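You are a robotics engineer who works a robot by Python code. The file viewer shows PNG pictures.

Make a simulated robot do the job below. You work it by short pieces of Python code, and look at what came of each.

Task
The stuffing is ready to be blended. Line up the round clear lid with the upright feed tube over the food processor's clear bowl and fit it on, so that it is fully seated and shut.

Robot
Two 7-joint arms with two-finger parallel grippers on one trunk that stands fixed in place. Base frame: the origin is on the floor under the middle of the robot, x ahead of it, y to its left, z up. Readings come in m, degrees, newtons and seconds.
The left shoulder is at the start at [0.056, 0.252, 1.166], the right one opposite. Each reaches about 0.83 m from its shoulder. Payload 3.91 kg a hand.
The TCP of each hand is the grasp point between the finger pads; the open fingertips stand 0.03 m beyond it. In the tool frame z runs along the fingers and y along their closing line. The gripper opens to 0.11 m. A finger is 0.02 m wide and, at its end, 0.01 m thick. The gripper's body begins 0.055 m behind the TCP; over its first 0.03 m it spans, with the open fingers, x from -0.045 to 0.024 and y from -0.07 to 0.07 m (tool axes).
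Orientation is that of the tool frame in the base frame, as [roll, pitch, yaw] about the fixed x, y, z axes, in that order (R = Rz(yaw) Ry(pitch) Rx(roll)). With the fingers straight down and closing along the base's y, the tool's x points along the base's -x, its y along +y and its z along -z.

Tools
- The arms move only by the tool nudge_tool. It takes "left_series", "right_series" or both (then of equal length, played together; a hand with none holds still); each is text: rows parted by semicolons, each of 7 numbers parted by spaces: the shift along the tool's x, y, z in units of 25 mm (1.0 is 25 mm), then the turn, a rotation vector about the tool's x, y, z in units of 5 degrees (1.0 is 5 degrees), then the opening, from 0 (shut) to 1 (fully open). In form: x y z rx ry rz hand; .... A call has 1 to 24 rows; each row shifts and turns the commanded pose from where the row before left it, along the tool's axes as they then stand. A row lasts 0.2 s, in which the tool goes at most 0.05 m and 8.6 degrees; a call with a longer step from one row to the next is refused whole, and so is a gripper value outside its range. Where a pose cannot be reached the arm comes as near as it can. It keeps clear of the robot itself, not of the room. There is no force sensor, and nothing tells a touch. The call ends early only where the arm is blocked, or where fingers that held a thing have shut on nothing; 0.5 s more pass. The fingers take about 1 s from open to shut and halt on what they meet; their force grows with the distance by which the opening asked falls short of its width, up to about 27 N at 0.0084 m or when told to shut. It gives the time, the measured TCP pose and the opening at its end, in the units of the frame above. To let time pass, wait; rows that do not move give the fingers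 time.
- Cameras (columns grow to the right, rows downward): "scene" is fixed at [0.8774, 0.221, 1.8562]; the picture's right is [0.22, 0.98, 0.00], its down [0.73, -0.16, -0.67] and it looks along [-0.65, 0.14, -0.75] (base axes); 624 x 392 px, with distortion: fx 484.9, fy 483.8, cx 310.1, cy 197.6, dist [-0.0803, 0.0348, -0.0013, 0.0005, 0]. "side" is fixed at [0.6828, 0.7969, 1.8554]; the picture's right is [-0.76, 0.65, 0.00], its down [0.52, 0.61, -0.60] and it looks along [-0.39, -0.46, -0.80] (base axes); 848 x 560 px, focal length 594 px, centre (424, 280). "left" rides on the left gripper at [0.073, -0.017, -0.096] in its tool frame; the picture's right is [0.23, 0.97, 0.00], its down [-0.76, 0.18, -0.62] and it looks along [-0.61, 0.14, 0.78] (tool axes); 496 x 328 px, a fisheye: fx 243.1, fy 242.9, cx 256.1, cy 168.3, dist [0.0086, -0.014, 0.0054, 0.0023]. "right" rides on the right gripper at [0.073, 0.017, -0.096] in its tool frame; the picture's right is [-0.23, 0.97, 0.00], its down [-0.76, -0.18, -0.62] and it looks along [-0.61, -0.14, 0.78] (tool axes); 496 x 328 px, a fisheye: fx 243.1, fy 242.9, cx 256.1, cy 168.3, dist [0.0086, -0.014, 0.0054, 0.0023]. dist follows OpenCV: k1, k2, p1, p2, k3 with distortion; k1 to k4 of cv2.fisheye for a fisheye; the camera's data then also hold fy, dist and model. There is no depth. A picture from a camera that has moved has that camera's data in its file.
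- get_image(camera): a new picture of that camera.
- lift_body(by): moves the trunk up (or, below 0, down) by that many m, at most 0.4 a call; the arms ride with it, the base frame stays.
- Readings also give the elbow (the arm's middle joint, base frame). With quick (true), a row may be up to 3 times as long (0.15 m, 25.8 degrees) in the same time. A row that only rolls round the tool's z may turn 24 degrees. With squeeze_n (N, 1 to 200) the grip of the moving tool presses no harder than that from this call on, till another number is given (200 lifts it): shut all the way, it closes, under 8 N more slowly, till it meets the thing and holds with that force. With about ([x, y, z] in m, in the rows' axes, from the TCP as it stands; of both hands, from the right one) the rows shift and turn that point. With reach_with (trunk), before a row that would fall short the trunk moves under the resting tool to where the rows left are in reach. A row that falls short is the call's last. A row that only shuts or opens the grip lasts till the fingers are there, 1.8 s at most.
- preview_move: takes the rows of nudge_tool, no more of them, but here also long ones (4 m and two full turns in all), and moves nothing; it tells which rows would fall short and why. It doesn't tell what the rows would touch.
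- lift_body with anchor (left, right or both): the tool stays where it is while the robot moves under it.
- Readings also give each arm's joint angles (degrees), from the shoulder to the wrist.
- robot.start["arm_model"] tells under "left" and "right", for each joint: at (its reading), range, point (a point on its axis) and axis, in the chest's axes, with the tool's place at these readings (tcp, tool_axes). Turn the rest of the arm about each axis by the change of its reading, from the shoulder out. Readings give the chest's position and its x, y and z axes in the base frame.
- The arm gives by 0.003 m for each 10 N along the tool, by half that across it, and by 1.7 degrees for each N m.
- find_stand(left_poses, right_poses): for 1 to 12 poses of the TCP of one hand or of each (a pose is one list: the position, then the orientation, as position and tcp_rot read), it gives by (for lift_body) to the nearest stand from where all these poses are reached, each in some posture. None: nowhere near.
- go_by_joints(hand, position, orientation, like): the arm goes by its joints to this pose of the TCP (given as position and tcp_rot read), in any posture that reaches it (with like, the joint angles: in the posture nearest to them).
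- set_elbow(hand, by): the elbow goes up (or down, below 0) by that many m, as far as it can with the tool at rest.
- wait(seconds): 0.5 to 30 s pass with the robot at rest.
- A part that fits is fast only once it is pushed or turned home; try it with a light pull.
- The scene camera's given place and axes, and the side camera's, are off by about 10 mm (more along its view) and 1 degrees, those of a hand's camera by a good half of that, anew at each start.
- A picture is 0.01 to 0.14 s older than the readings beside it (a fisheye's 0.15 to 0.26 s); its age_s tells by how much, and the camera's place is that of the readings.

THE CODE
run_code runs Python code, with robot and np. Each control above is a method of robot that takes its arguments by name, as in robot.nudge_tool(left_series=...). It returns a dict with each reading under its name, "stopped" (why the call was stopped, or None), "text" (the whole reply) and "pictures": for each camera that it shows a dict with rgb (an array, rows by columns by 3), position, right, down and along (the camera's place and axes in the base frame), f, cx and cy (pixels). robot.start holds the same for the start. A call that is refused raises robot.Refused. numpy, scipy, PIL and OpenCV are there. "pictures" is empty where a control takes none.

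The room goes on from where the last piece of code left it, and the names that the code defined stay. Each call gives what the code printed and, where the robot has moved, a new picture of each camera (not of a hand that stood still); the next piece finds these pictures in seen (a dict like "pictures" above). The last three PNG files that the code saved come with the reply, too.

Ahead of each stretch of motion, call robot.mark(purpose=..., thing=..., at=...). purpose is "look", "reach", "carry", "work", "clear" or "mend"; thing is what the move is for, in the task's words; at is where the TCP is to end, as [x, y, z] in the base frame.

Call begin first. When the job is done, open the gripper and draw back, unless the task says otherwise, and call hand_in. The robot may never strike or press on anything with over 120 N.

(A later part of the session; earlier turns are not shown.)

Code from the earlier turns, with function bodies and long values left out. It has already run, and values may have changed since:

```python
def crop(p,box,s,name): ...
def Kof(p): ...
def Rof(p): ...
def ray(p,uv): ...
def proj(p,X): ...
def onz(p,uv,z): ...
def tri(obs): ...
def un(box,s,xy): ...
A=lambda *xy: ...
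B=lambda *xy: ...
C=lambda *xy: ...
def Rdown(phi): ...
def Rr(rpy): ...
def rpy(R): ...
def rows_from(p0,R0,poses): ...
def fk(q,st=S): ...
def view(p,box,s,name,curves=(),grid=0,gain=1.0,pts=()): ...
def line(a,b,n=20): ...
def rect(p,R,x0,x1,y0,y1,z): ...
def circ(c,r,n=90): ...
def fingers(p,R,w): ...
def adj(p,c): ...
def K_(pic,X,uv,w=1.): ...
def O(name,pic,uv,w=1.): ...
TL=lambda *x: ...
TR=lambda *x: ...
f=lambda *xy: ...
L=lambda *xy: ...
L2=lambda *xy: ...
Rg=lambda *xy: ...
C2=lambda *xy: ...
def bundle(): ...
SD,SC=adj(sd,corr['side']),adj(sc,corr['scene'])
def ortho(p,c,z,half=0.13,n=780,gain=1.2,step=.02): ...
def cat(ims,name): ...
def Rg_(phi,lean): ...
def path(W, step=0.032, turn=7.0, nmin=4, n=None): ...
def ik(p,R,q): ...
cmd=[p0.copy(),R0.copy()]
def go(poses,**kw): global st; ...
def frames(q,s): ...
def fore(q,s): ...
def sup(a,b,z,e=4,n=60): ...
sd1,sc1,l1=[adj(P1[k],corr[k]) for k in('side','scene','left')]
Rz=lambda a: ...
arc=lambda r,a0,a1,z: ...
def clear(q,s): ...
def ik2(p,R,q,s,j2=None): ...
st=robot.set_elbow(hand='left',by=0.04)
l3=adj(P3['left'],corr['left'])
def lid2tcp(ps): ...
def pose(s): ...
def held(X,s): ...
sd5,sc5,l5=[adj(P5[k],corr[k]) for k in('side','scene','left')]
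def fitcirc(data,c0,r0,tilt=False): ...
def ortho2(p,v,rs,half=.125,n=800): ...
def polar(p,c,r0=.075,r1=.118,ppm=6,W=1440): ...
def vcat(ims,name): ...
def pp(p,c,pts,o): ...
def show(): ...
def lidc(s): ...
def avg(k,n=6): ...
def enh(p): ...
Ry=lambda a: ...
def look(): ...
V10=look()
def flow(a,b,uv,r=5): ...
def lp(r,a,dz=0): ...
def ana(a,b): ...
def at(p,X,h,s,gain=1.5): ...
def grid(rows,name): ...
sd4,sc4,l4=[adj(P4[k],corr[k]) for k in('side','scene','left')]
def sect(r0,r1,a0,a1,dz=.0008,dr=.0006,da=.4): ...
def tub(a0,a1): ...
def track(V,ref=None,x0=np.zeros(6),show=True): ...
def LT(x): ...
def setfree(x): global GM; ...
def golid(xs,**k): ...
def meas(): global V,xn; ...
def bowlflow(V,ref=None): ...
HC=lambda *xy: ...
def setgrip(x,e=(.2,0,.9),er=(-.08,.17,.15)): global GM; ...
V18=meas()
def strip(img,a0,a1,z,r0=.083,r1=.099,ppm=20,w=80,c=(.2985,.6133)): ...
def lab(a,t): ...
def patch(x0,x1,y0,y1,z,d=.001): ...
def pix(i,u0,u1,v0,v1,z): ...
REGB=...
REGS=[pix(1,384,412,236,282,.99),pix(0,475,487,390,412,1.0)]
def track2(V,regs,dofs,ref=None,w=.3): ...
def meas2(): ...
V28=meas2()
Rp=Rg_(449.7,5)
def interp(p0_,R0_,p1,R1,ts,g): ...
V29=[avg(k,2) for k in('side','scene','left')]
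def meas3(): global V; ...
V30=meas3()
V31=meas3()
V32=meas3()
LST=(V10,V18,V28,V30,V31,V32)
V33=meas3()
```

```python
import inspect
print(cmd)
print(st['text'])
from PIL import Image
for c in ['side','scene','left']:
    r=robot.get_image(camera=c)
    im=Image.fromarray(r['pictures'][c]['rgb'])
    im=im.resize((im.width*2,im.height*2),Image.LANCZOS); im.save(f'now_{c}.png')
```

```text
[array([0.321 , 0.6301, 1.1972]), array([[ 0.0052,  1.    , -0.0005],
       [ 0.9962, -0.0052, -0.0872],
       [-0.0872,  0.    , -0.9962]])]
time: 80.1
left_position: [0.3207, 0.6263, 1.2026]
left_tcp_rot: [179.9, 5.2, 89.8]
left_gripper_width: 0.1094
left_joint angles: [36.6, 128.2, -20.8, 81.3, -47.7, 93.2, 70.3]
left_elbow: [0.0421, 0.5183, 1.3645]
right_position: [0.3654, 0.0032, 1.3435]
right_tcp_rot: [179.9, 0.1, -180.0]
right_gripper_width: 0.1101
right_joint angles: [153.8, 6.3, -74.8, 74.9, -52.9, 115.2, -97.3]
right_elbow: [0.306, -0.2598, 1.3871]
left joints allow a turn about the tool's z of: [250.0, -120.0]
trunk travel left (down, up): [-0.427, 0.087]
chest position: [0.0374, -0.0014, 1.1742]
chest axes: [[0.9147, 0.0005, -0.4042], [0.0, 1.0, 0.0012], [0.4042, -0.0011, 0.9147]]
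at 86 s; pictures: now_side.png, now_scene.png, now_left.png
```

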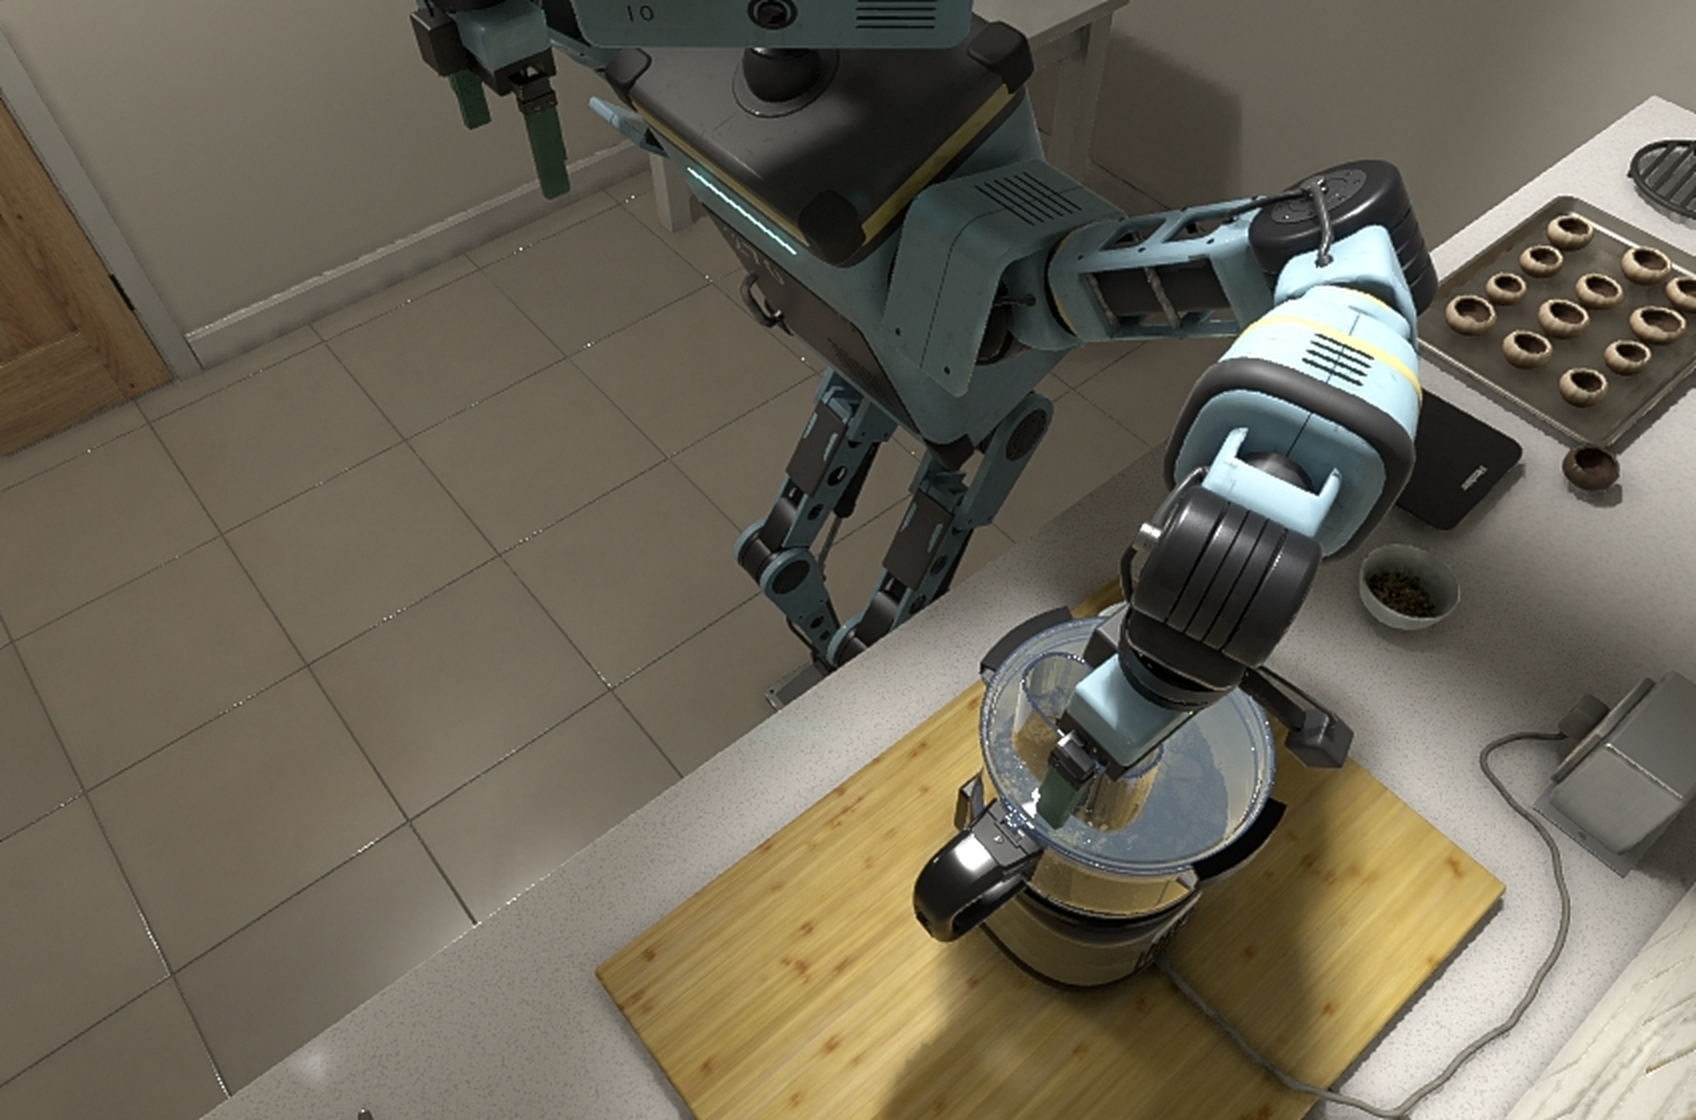

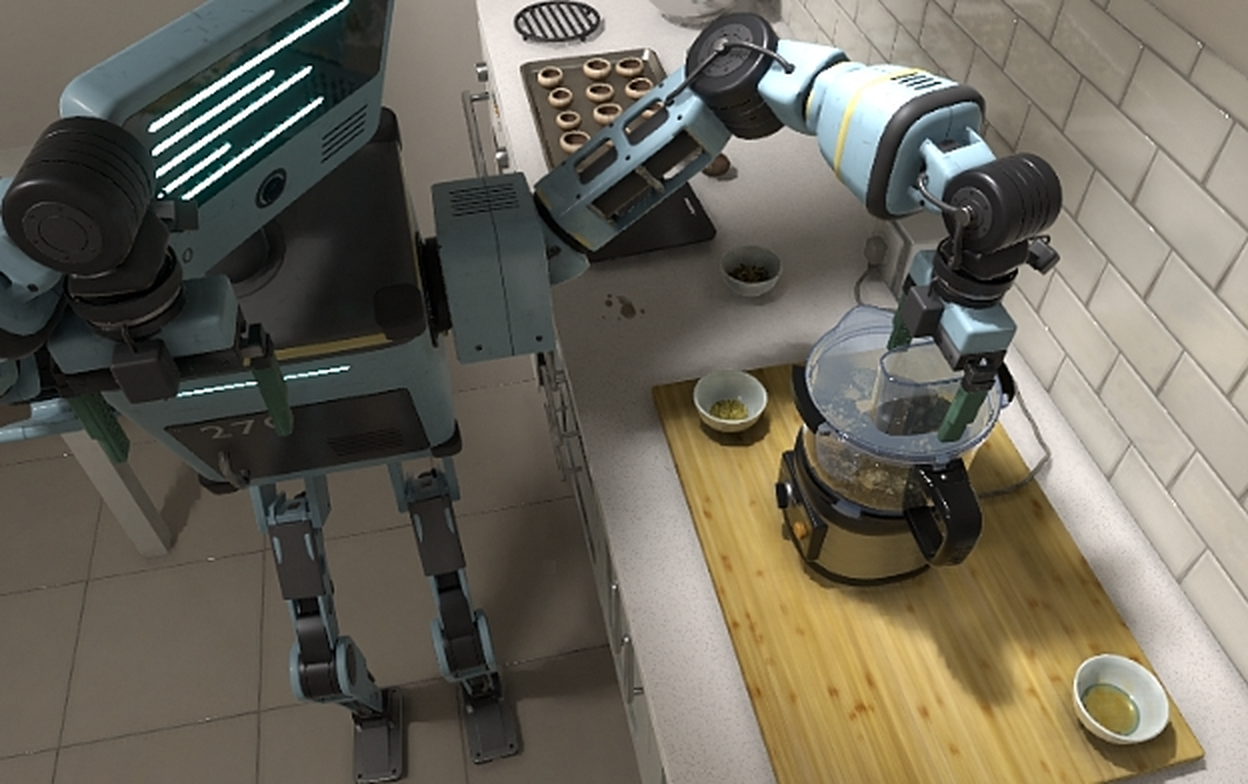

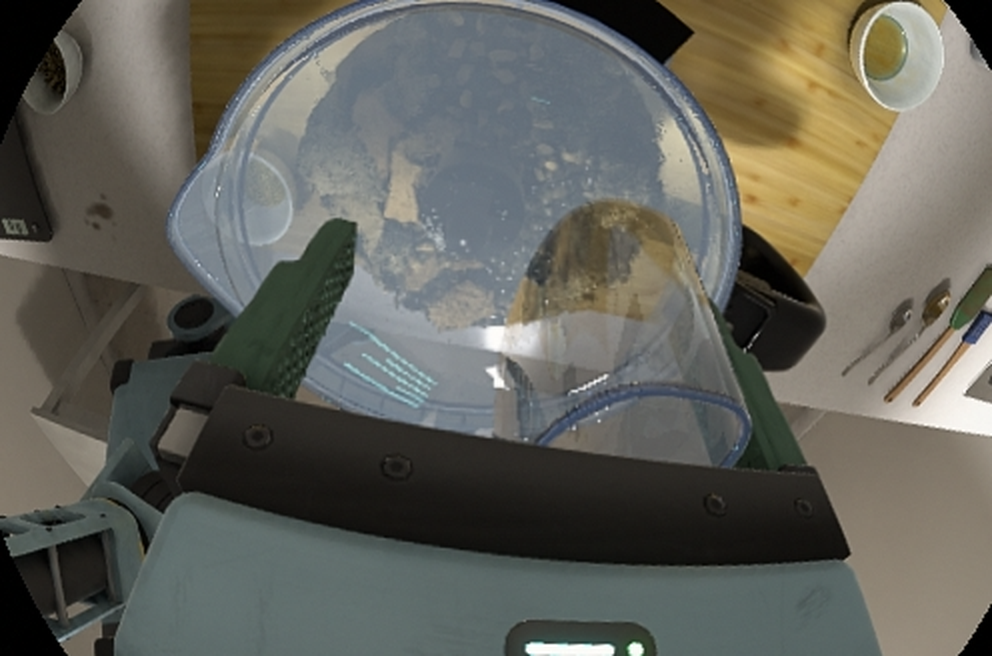

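```python
grid([[view(l1,(0,0,496,328),2,None,gain=1.3),view(l3,(0,0,496,328),2,None,gain=1.3)],[view(l4,(0,0,496,328),2,None,gain=1.3),view(l5,(0,0,496,328),2,None,gain=1.3)]],'a.png')
Cb=np.array([[.30,.6133,1.16]])
grid([[at(SD,Cb,100,5),at(SC,Cb,72,1000/144+1e-9)]],'b.png')
grid([[at(sd5,Cb+[0,0,.03],100,5),at(sc5,Cb+[0,0,.03],72,1000/144+1e-9)]],'c.png')
```

```text
at 86 s; pictures: a.png, b.png, c.png
```

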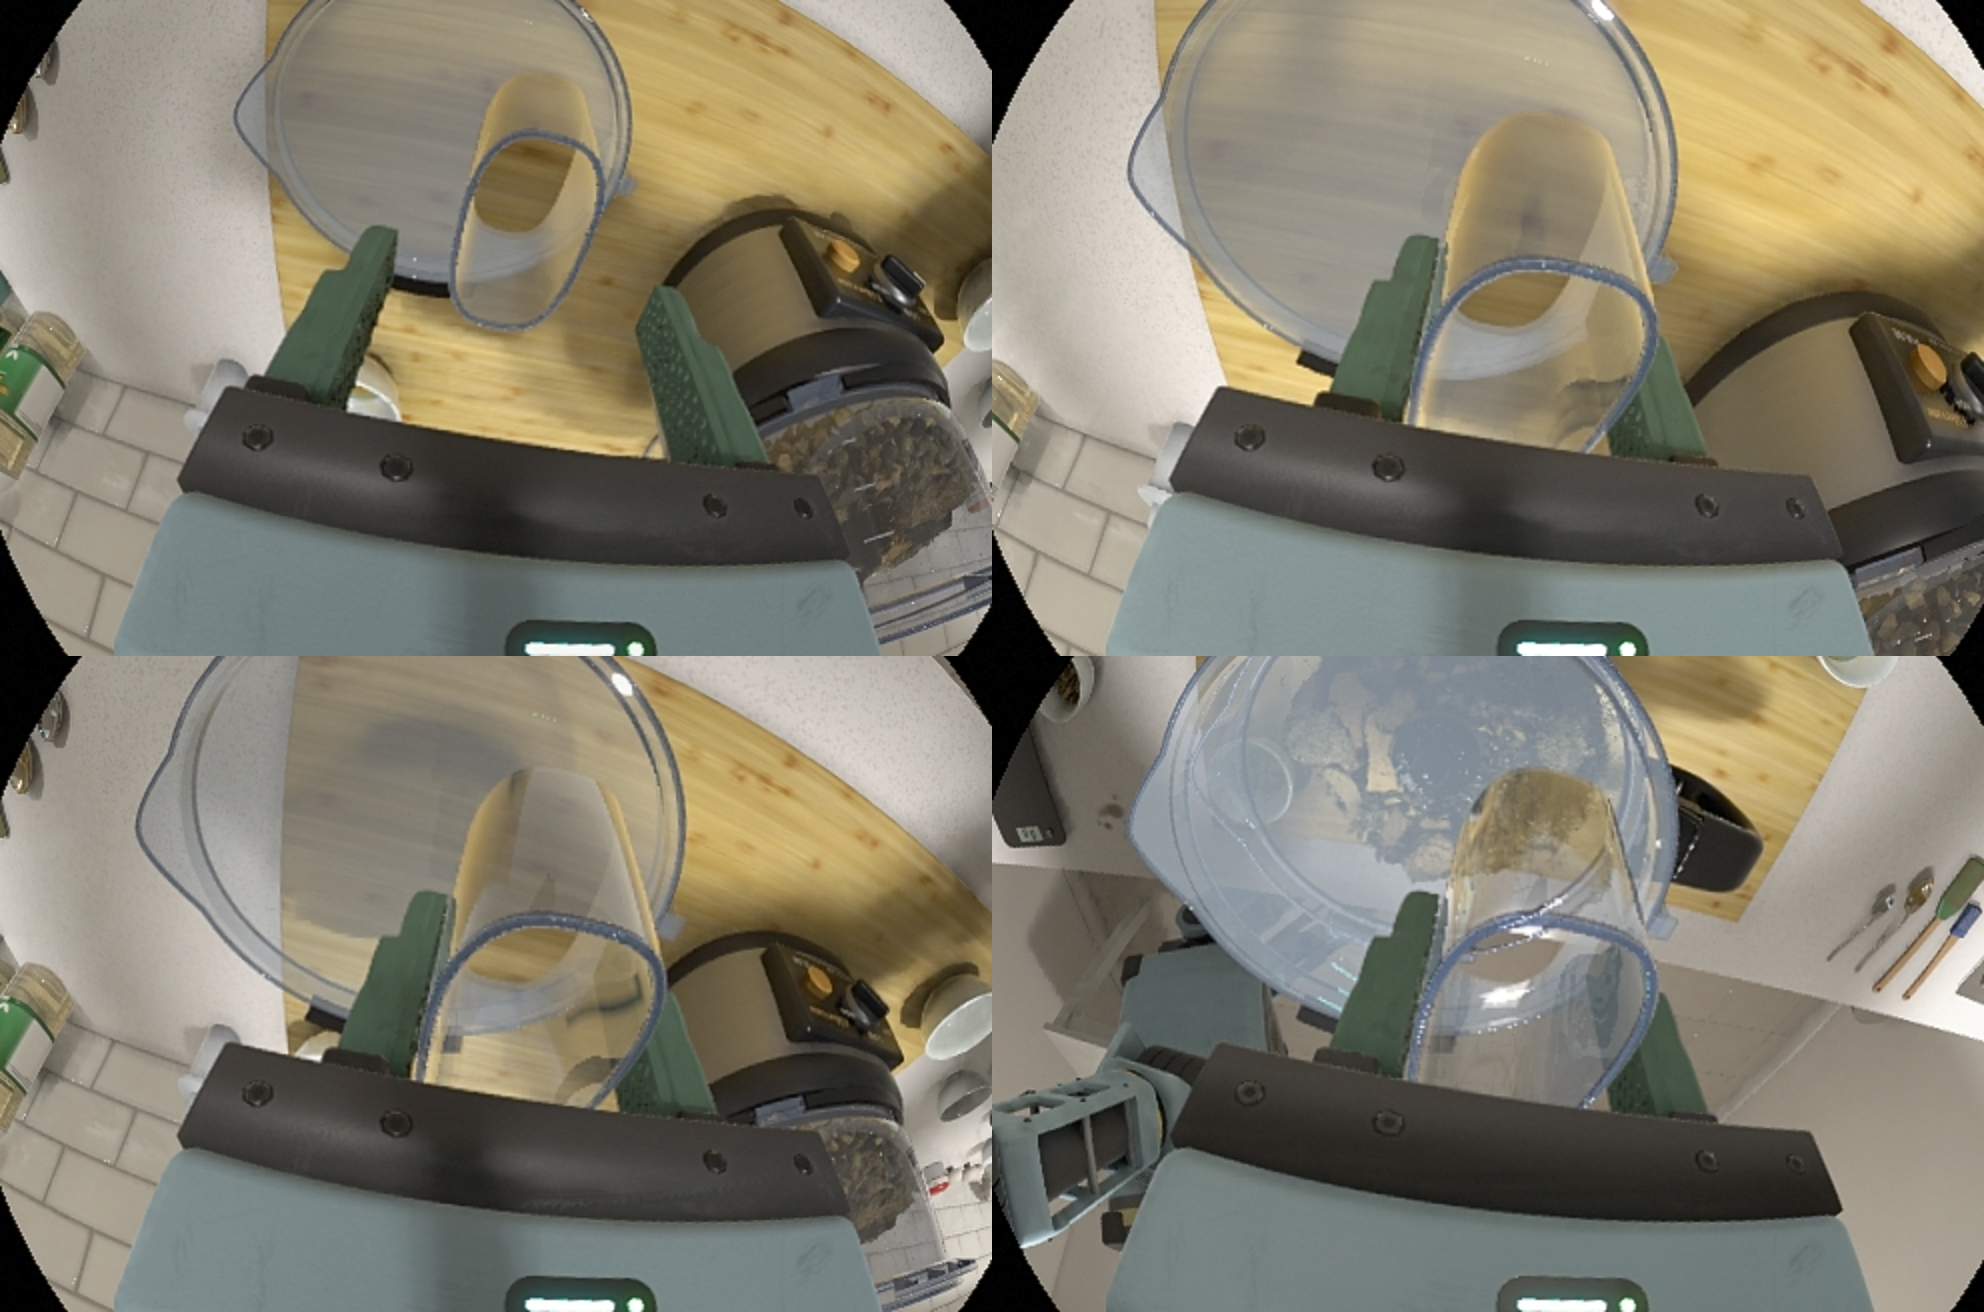

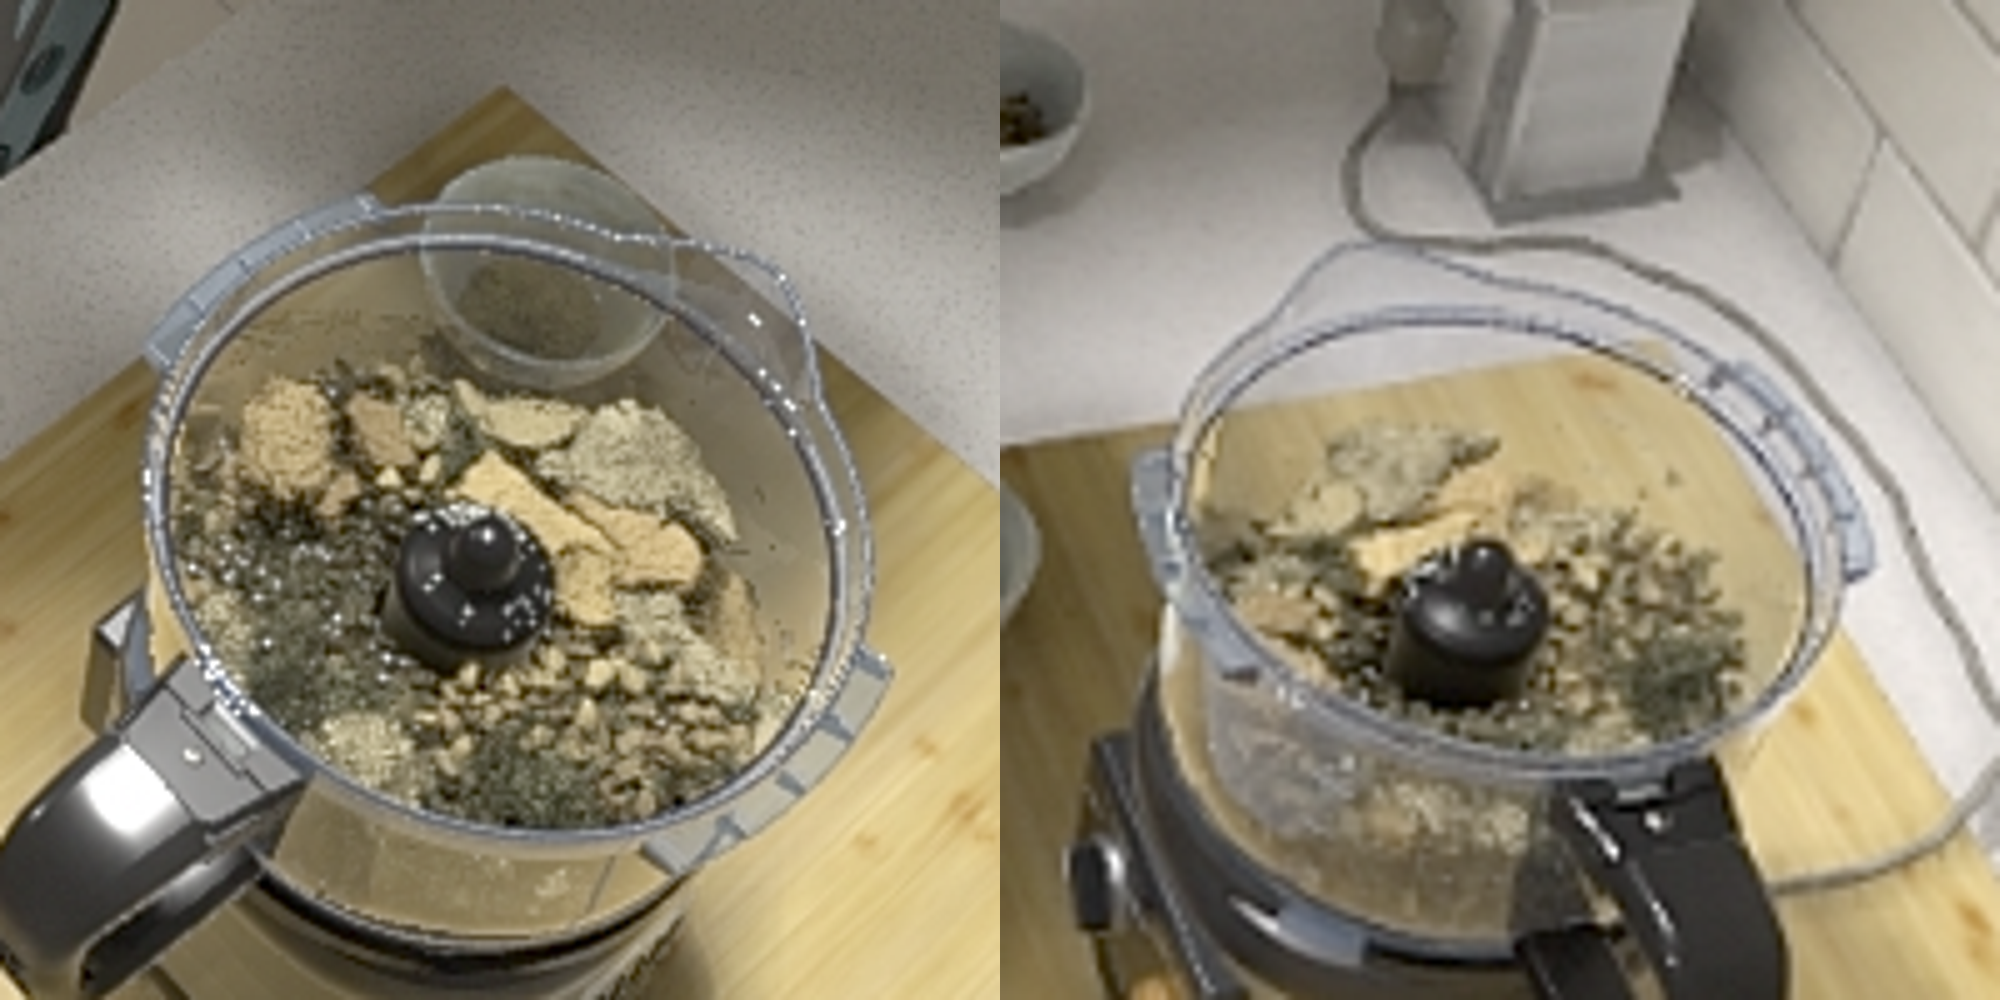

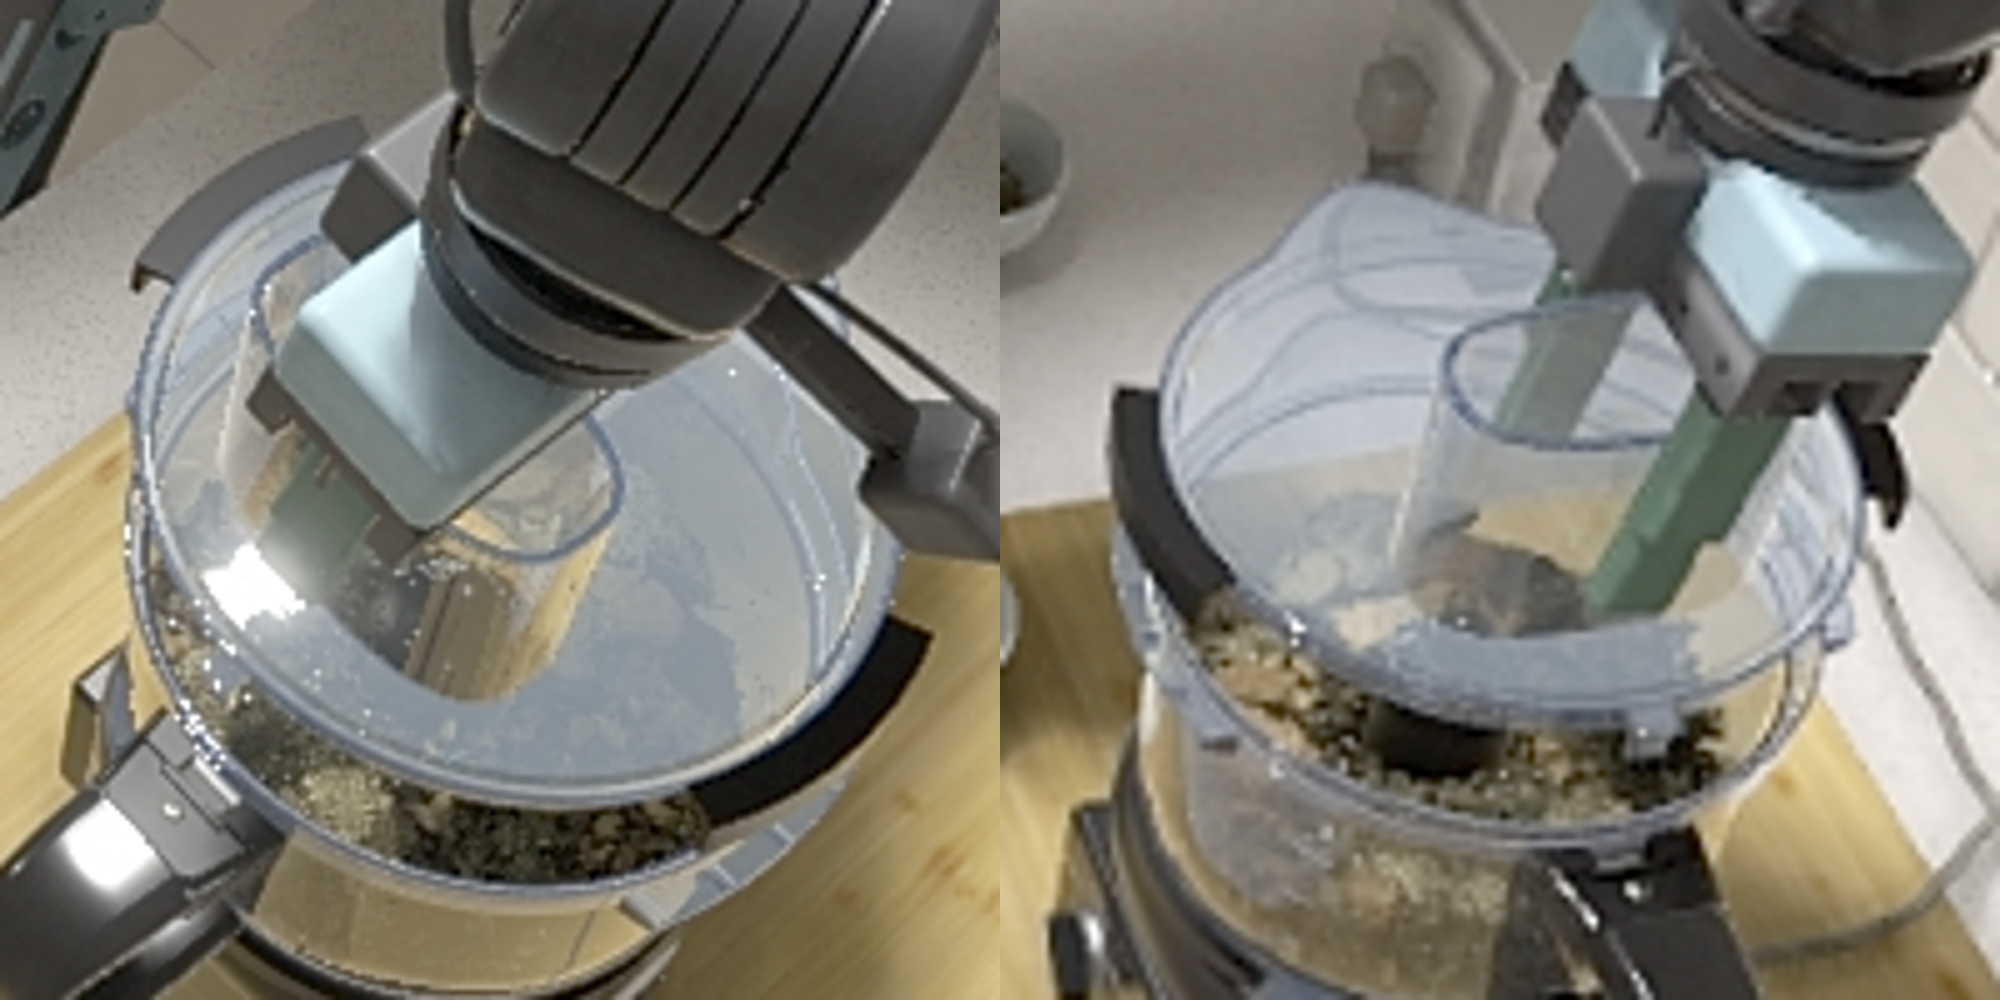

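```python
V34=[avg(k,6) for k in ('side','scene','left')]
grid([[at(V10[0],Cb,100,5),at(V10[1],Cb,72,1000/144+1e-9)]],'a.png')
grid([[at(V34[0],Cb,100,5),at(V34[1],Cb,72,1000/144+1e-9)]],'b.png')
def P(a,r=.103,z=1.16): return np.array([[.3+r*np.cos(np.radians(a)),.6133+r*np.sin(np.radians(a)),z]])
rows=[]
for S in ([SD,SC],V10,V29,V34):
    rows.append([at(S[0],P(-67),16,9),at(S[0],P(67),16,9),at(S[0],P(113),16,9),at(S[0],P(0),16,9),at(S[1],P(-67),12,12),at(S[1],P(67),12,12),at(S[1],P(0),12,12)])
grid(rows,'c.png')
```

```text
at 92 s; pictures: a.png, b.png
```

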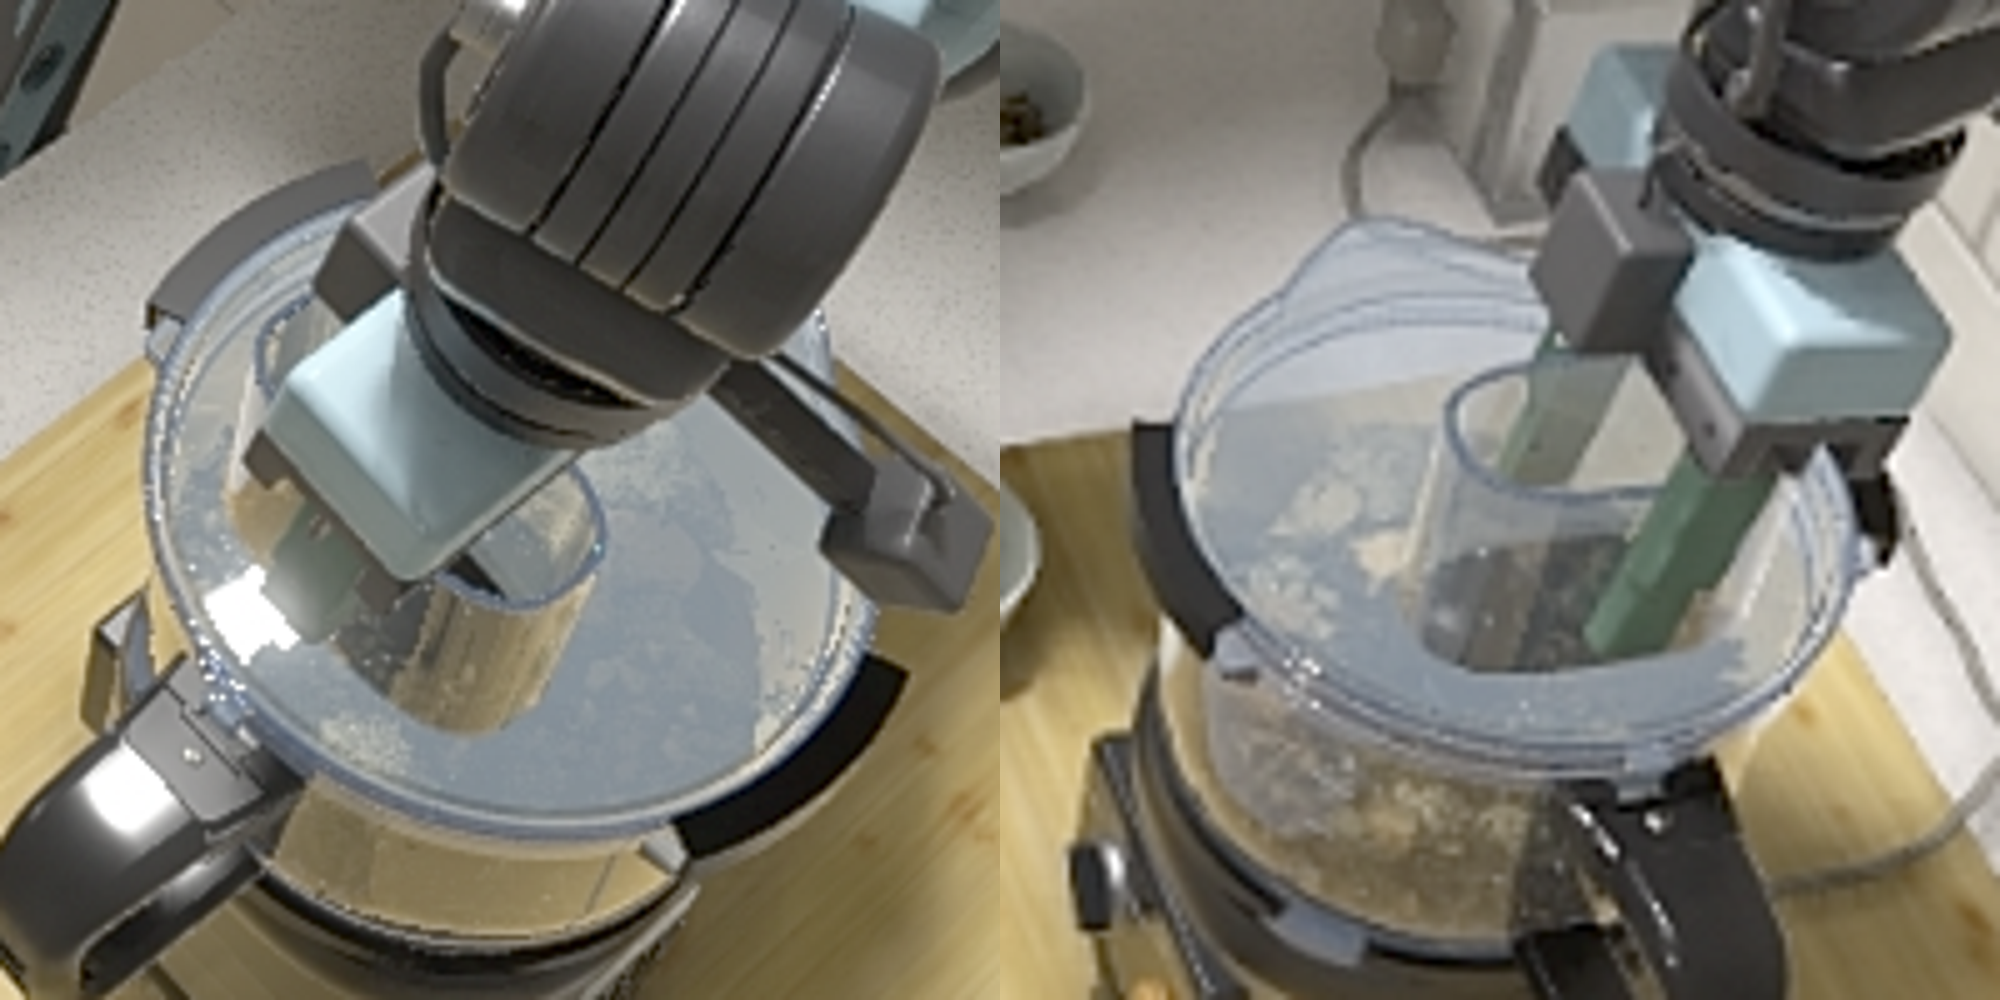

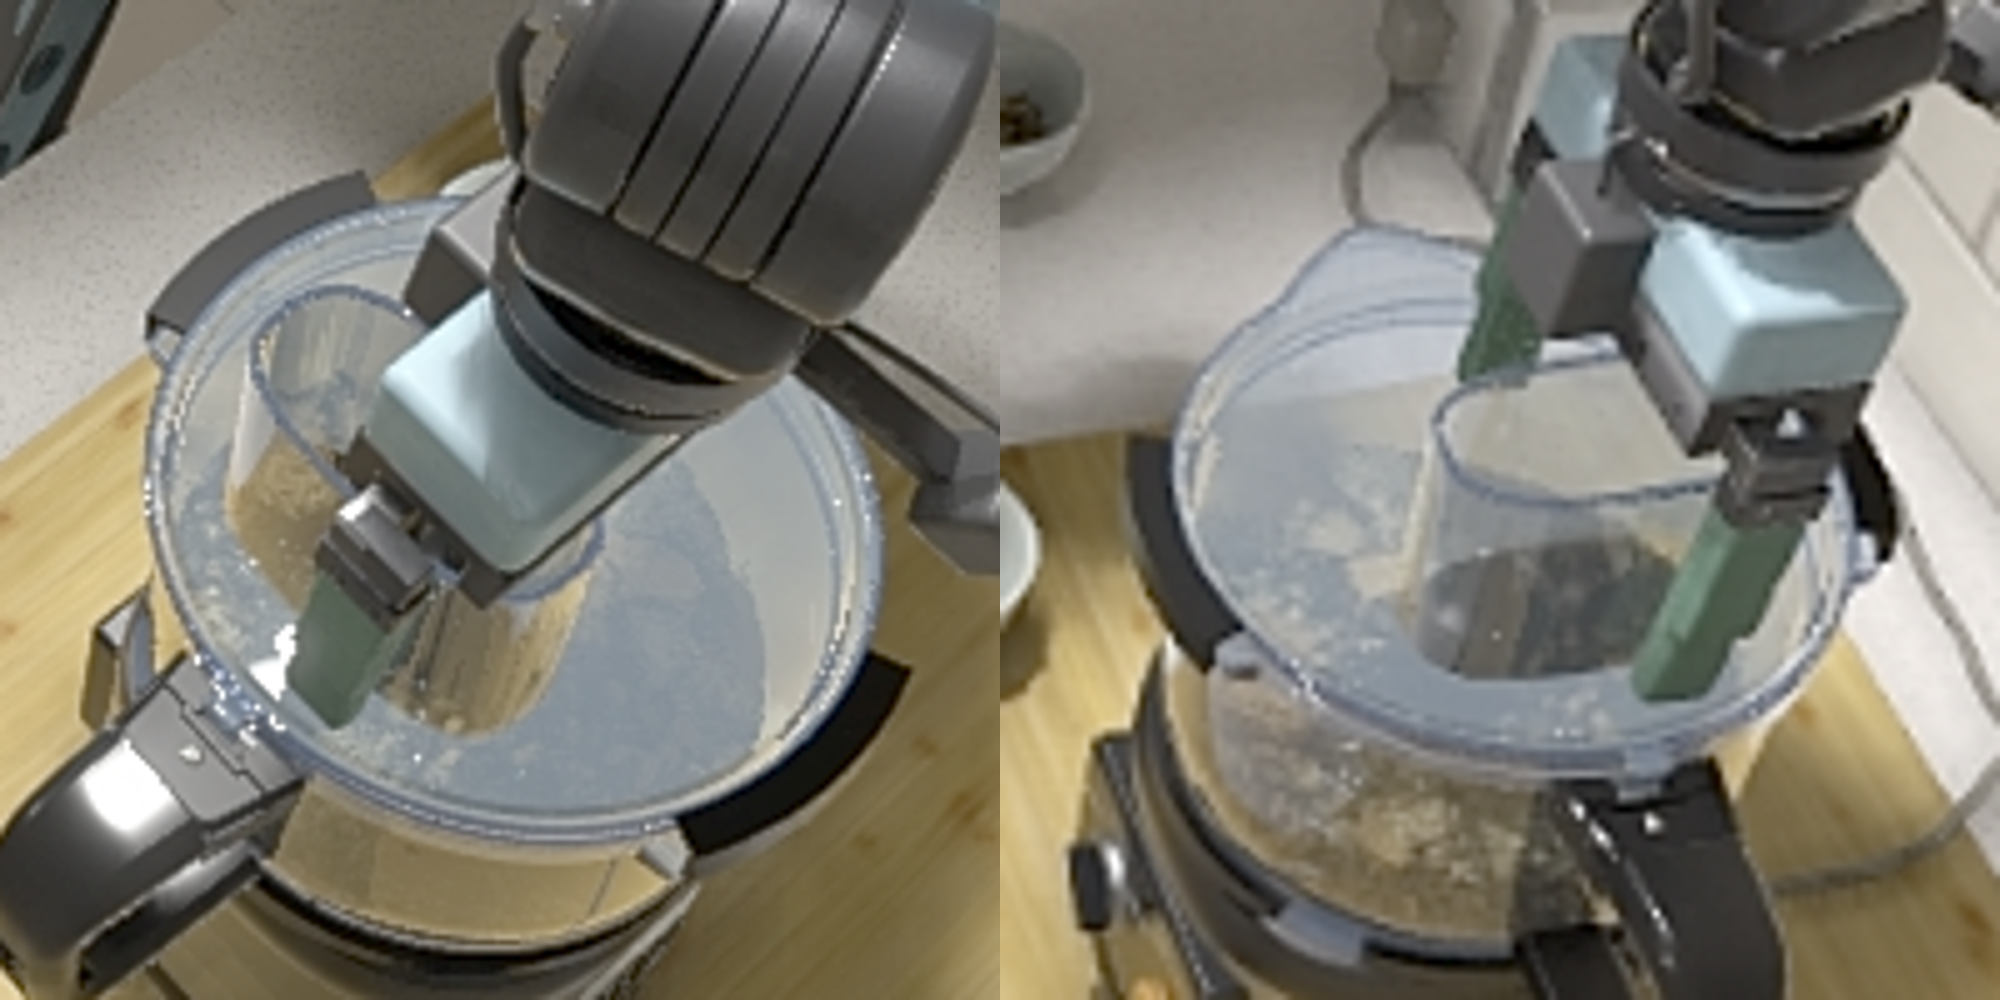

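```python
rows=[]
for S in ([SD,SC],V10,V29,V34):
    rows.append([at(S[0],P(-67),16,9),at(S[0],P(67),16,9),at(S[0],P(0),16,9),at(S[1],P(-67),12,12),at(S[1],P(67),12,12),at(S[1],P(0),12,12)])
grid(rows,'d.png')
L=np.array([[.5,.5,.95]])
grid([[at(SD,L,100,5),at(SC,L,72,1000/144+1e-9)]],'e.png')
```

```text
at 92 s; pictures: d.png, e.png
```

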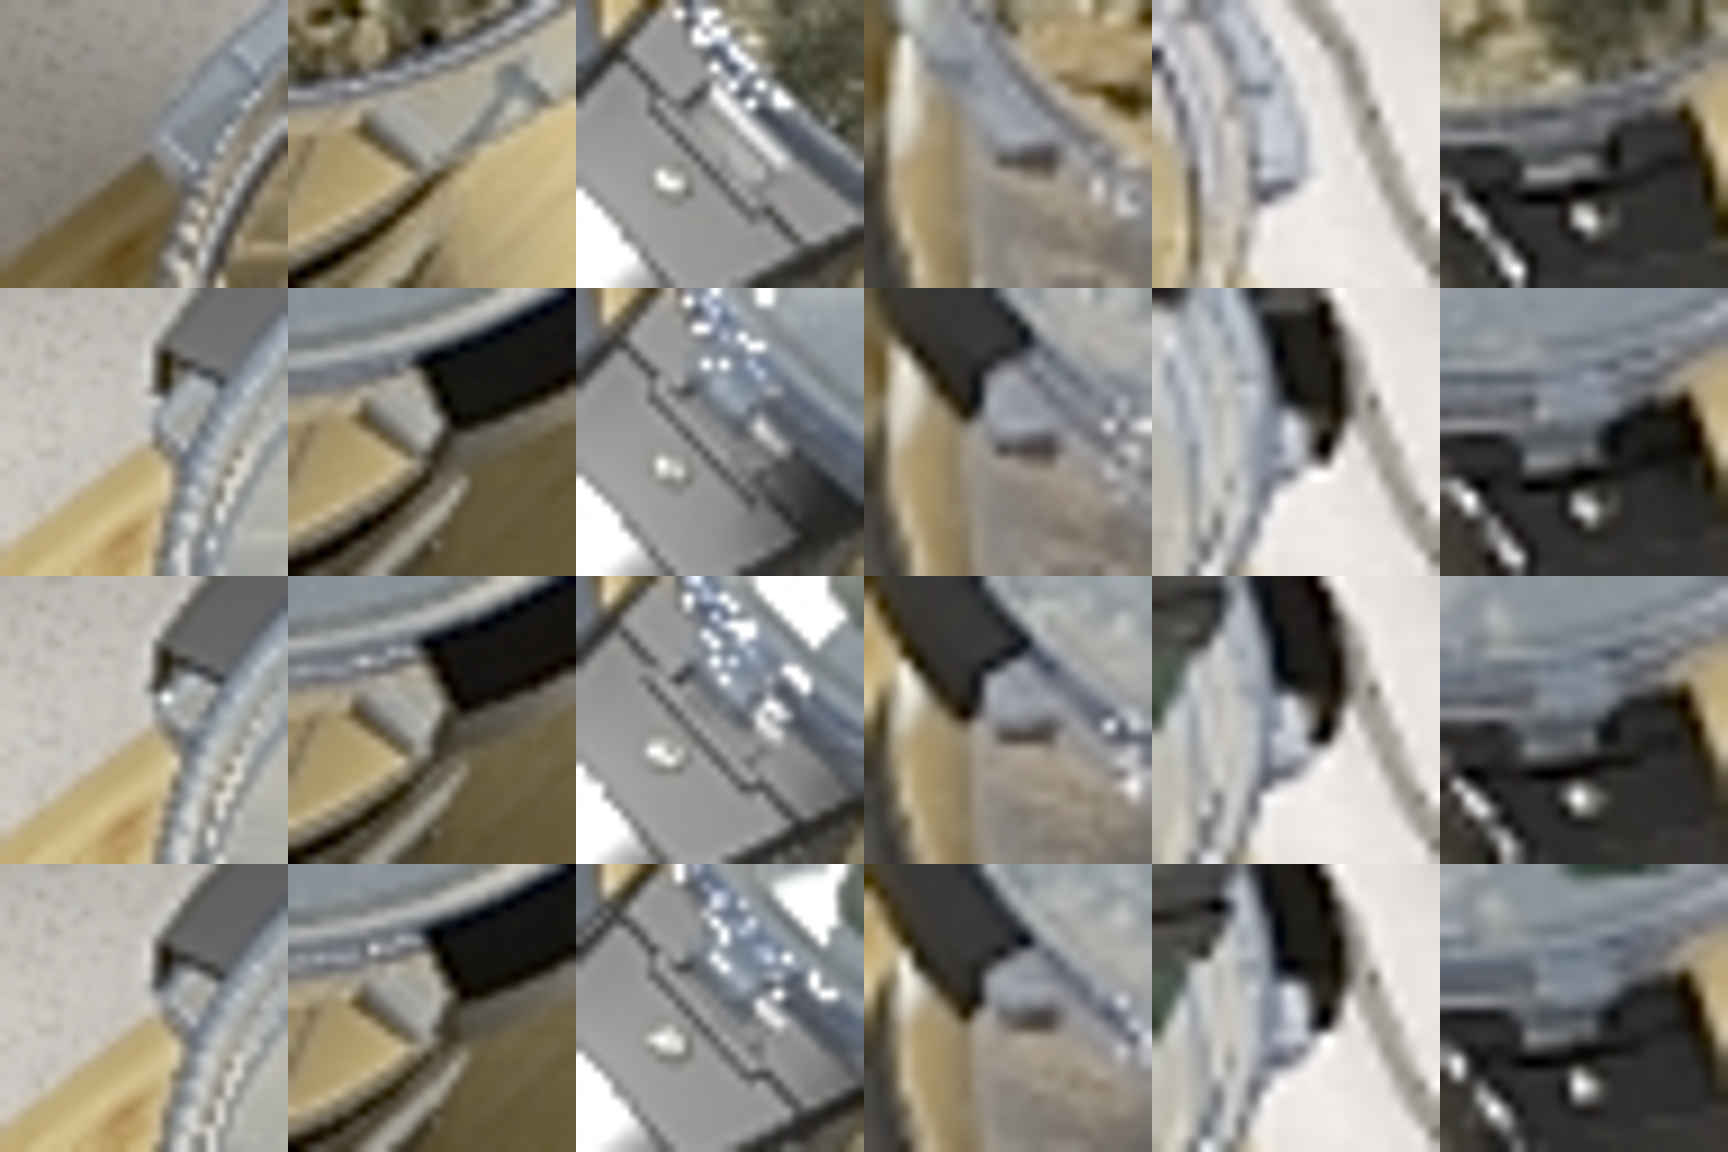

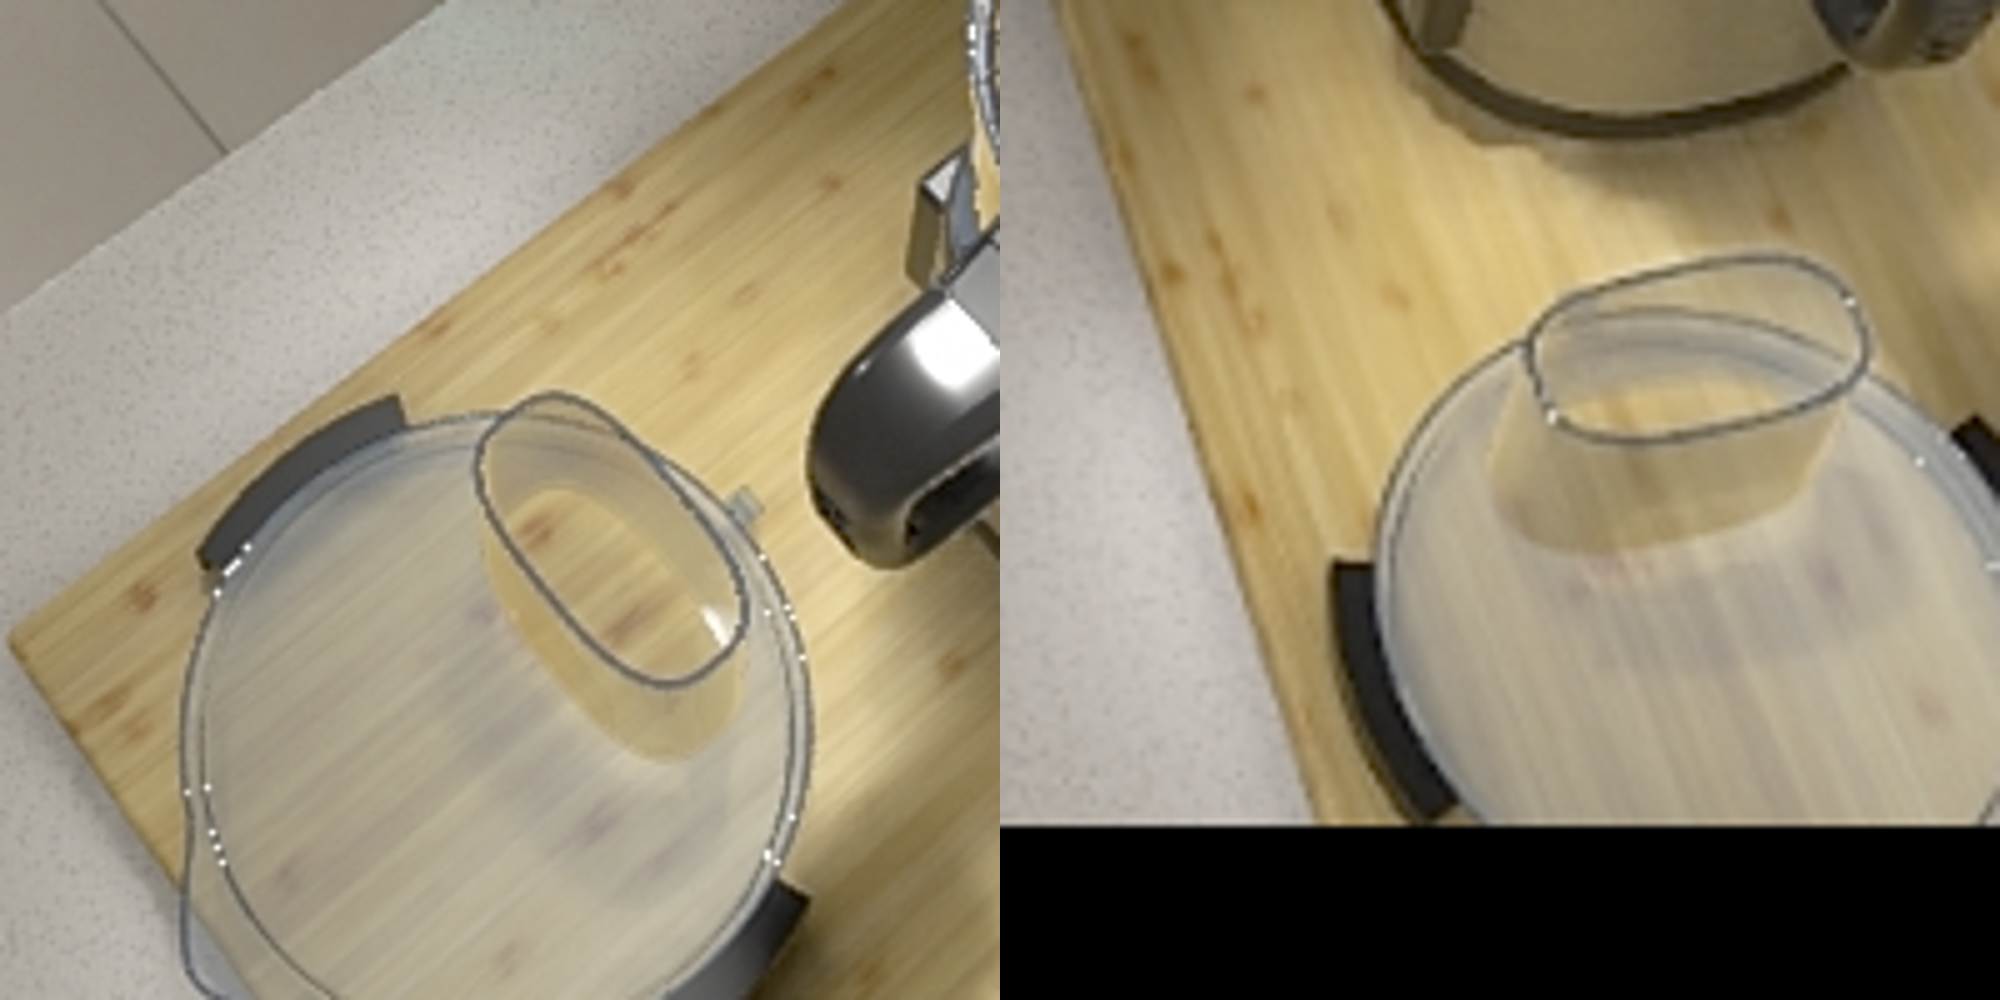

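```python
for n in ['V29','V30','V31','V32','V33','V34']:
    W=globals()[n]; print(n,end=' '); x=track(W,ref=V29); print('   bowl',track2(W,REGB,[0,1,5]),'base',track2(W,REGS,[0,1]))
print('vs V33')
for n in ['V30','V31','V32','V34']:
    W=globals()[n]; print(n,end=' '); x=track(W,ref=V33); print('   bowl',track2(W,REGB,[0,1,2,5],ref=V33),'base',track2(W,REGS,[0,1,2],ref=V33))
grid([[view(V34[2],(70,0,420,230),5,None,gain=1.0)]],'a.png')
grid([[at(ana(V33[0],V32[0]),Cb,100,5),at(ana(V33[1],V32[1]),Cb,72,1000/144+1e-9)]],'b.png')
grid([[at(ana(V29[0],V30[0]),Cb,100,5),at(ana(V29[1],V30[1]),Cb,72,1000/144+1e-9)]],'c.png')
```

```text
V29 mm [0. 0. 0.] deg [0. 0. 0.] cost 0.0
   bowl [ 0.25  0.68 -0.78] base [-0.2  -0.13]
V30 mm [-0.17 -0.1  -1.03] deg [0.34 0.19 0.02] cost 0.19
   bowl [ 0.24  0.71 -0.79] base [-0.2  -0.12]
V31 mm [-0.09 -0.19 -0.87] deg [ 0.6   0.24 -0.04] cost 0.25
   bowl [ 0.14  0.71 -0.81] base [-0.22 -0.14]
V32 mm [-0.47 -0.26 -1.49] deg [0.18 0.25 0.19] cost 0.35
   bowl [-0.03  0.43 -0.79] base [-0.27 -0.15]
V33 mm [-0.43 -0.07 -1.44] deg [0.19 0.16 0.16] cost 0.35
   bowl [-0.04  0.63 -0.78] base [-0.23 -0.14]
V34 mm [-0.37  0.38 -1.35] deg [0.21 0.19 0.23] cost 0.36
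   bowl [-0.05  1.11 -0.75] base [-0.18 -0.07]
vs V33
V30 mm [ 0.29 -0.04  0.44] deg [ 0.19  0.1  -0.16] cost 0.22
   bowl [ 0.31  0.05  0.13 -0.02] base [ 0.03  0.01 -0.04]
V31 mm [ 0.23 -0.1   0.3 ] deg [ 0.24  0.13 -0.12] cost 0.42
   bowl [ 0.19  0.03  0.06 -0.02] base [ 0.01 -0.   -0.04]
V32 mm [-0.   -0.17  0.07] deg [ 0.04  0.05 -0.  ] cost 0.09
   bowl [ 0.07 -0.18  0.11 -0.01] base [-0.03 -0.02 -0.01]
V34 mm [0.03 0.44 0.02] deg [-0.03  0.06  0.07] cost 0.11
   bowl [-0.14  0.44 -0.19  0.01] base [ 0.04  0.07 -0.02]
at 92 s; pictures: a.png, b.png, c.png
```

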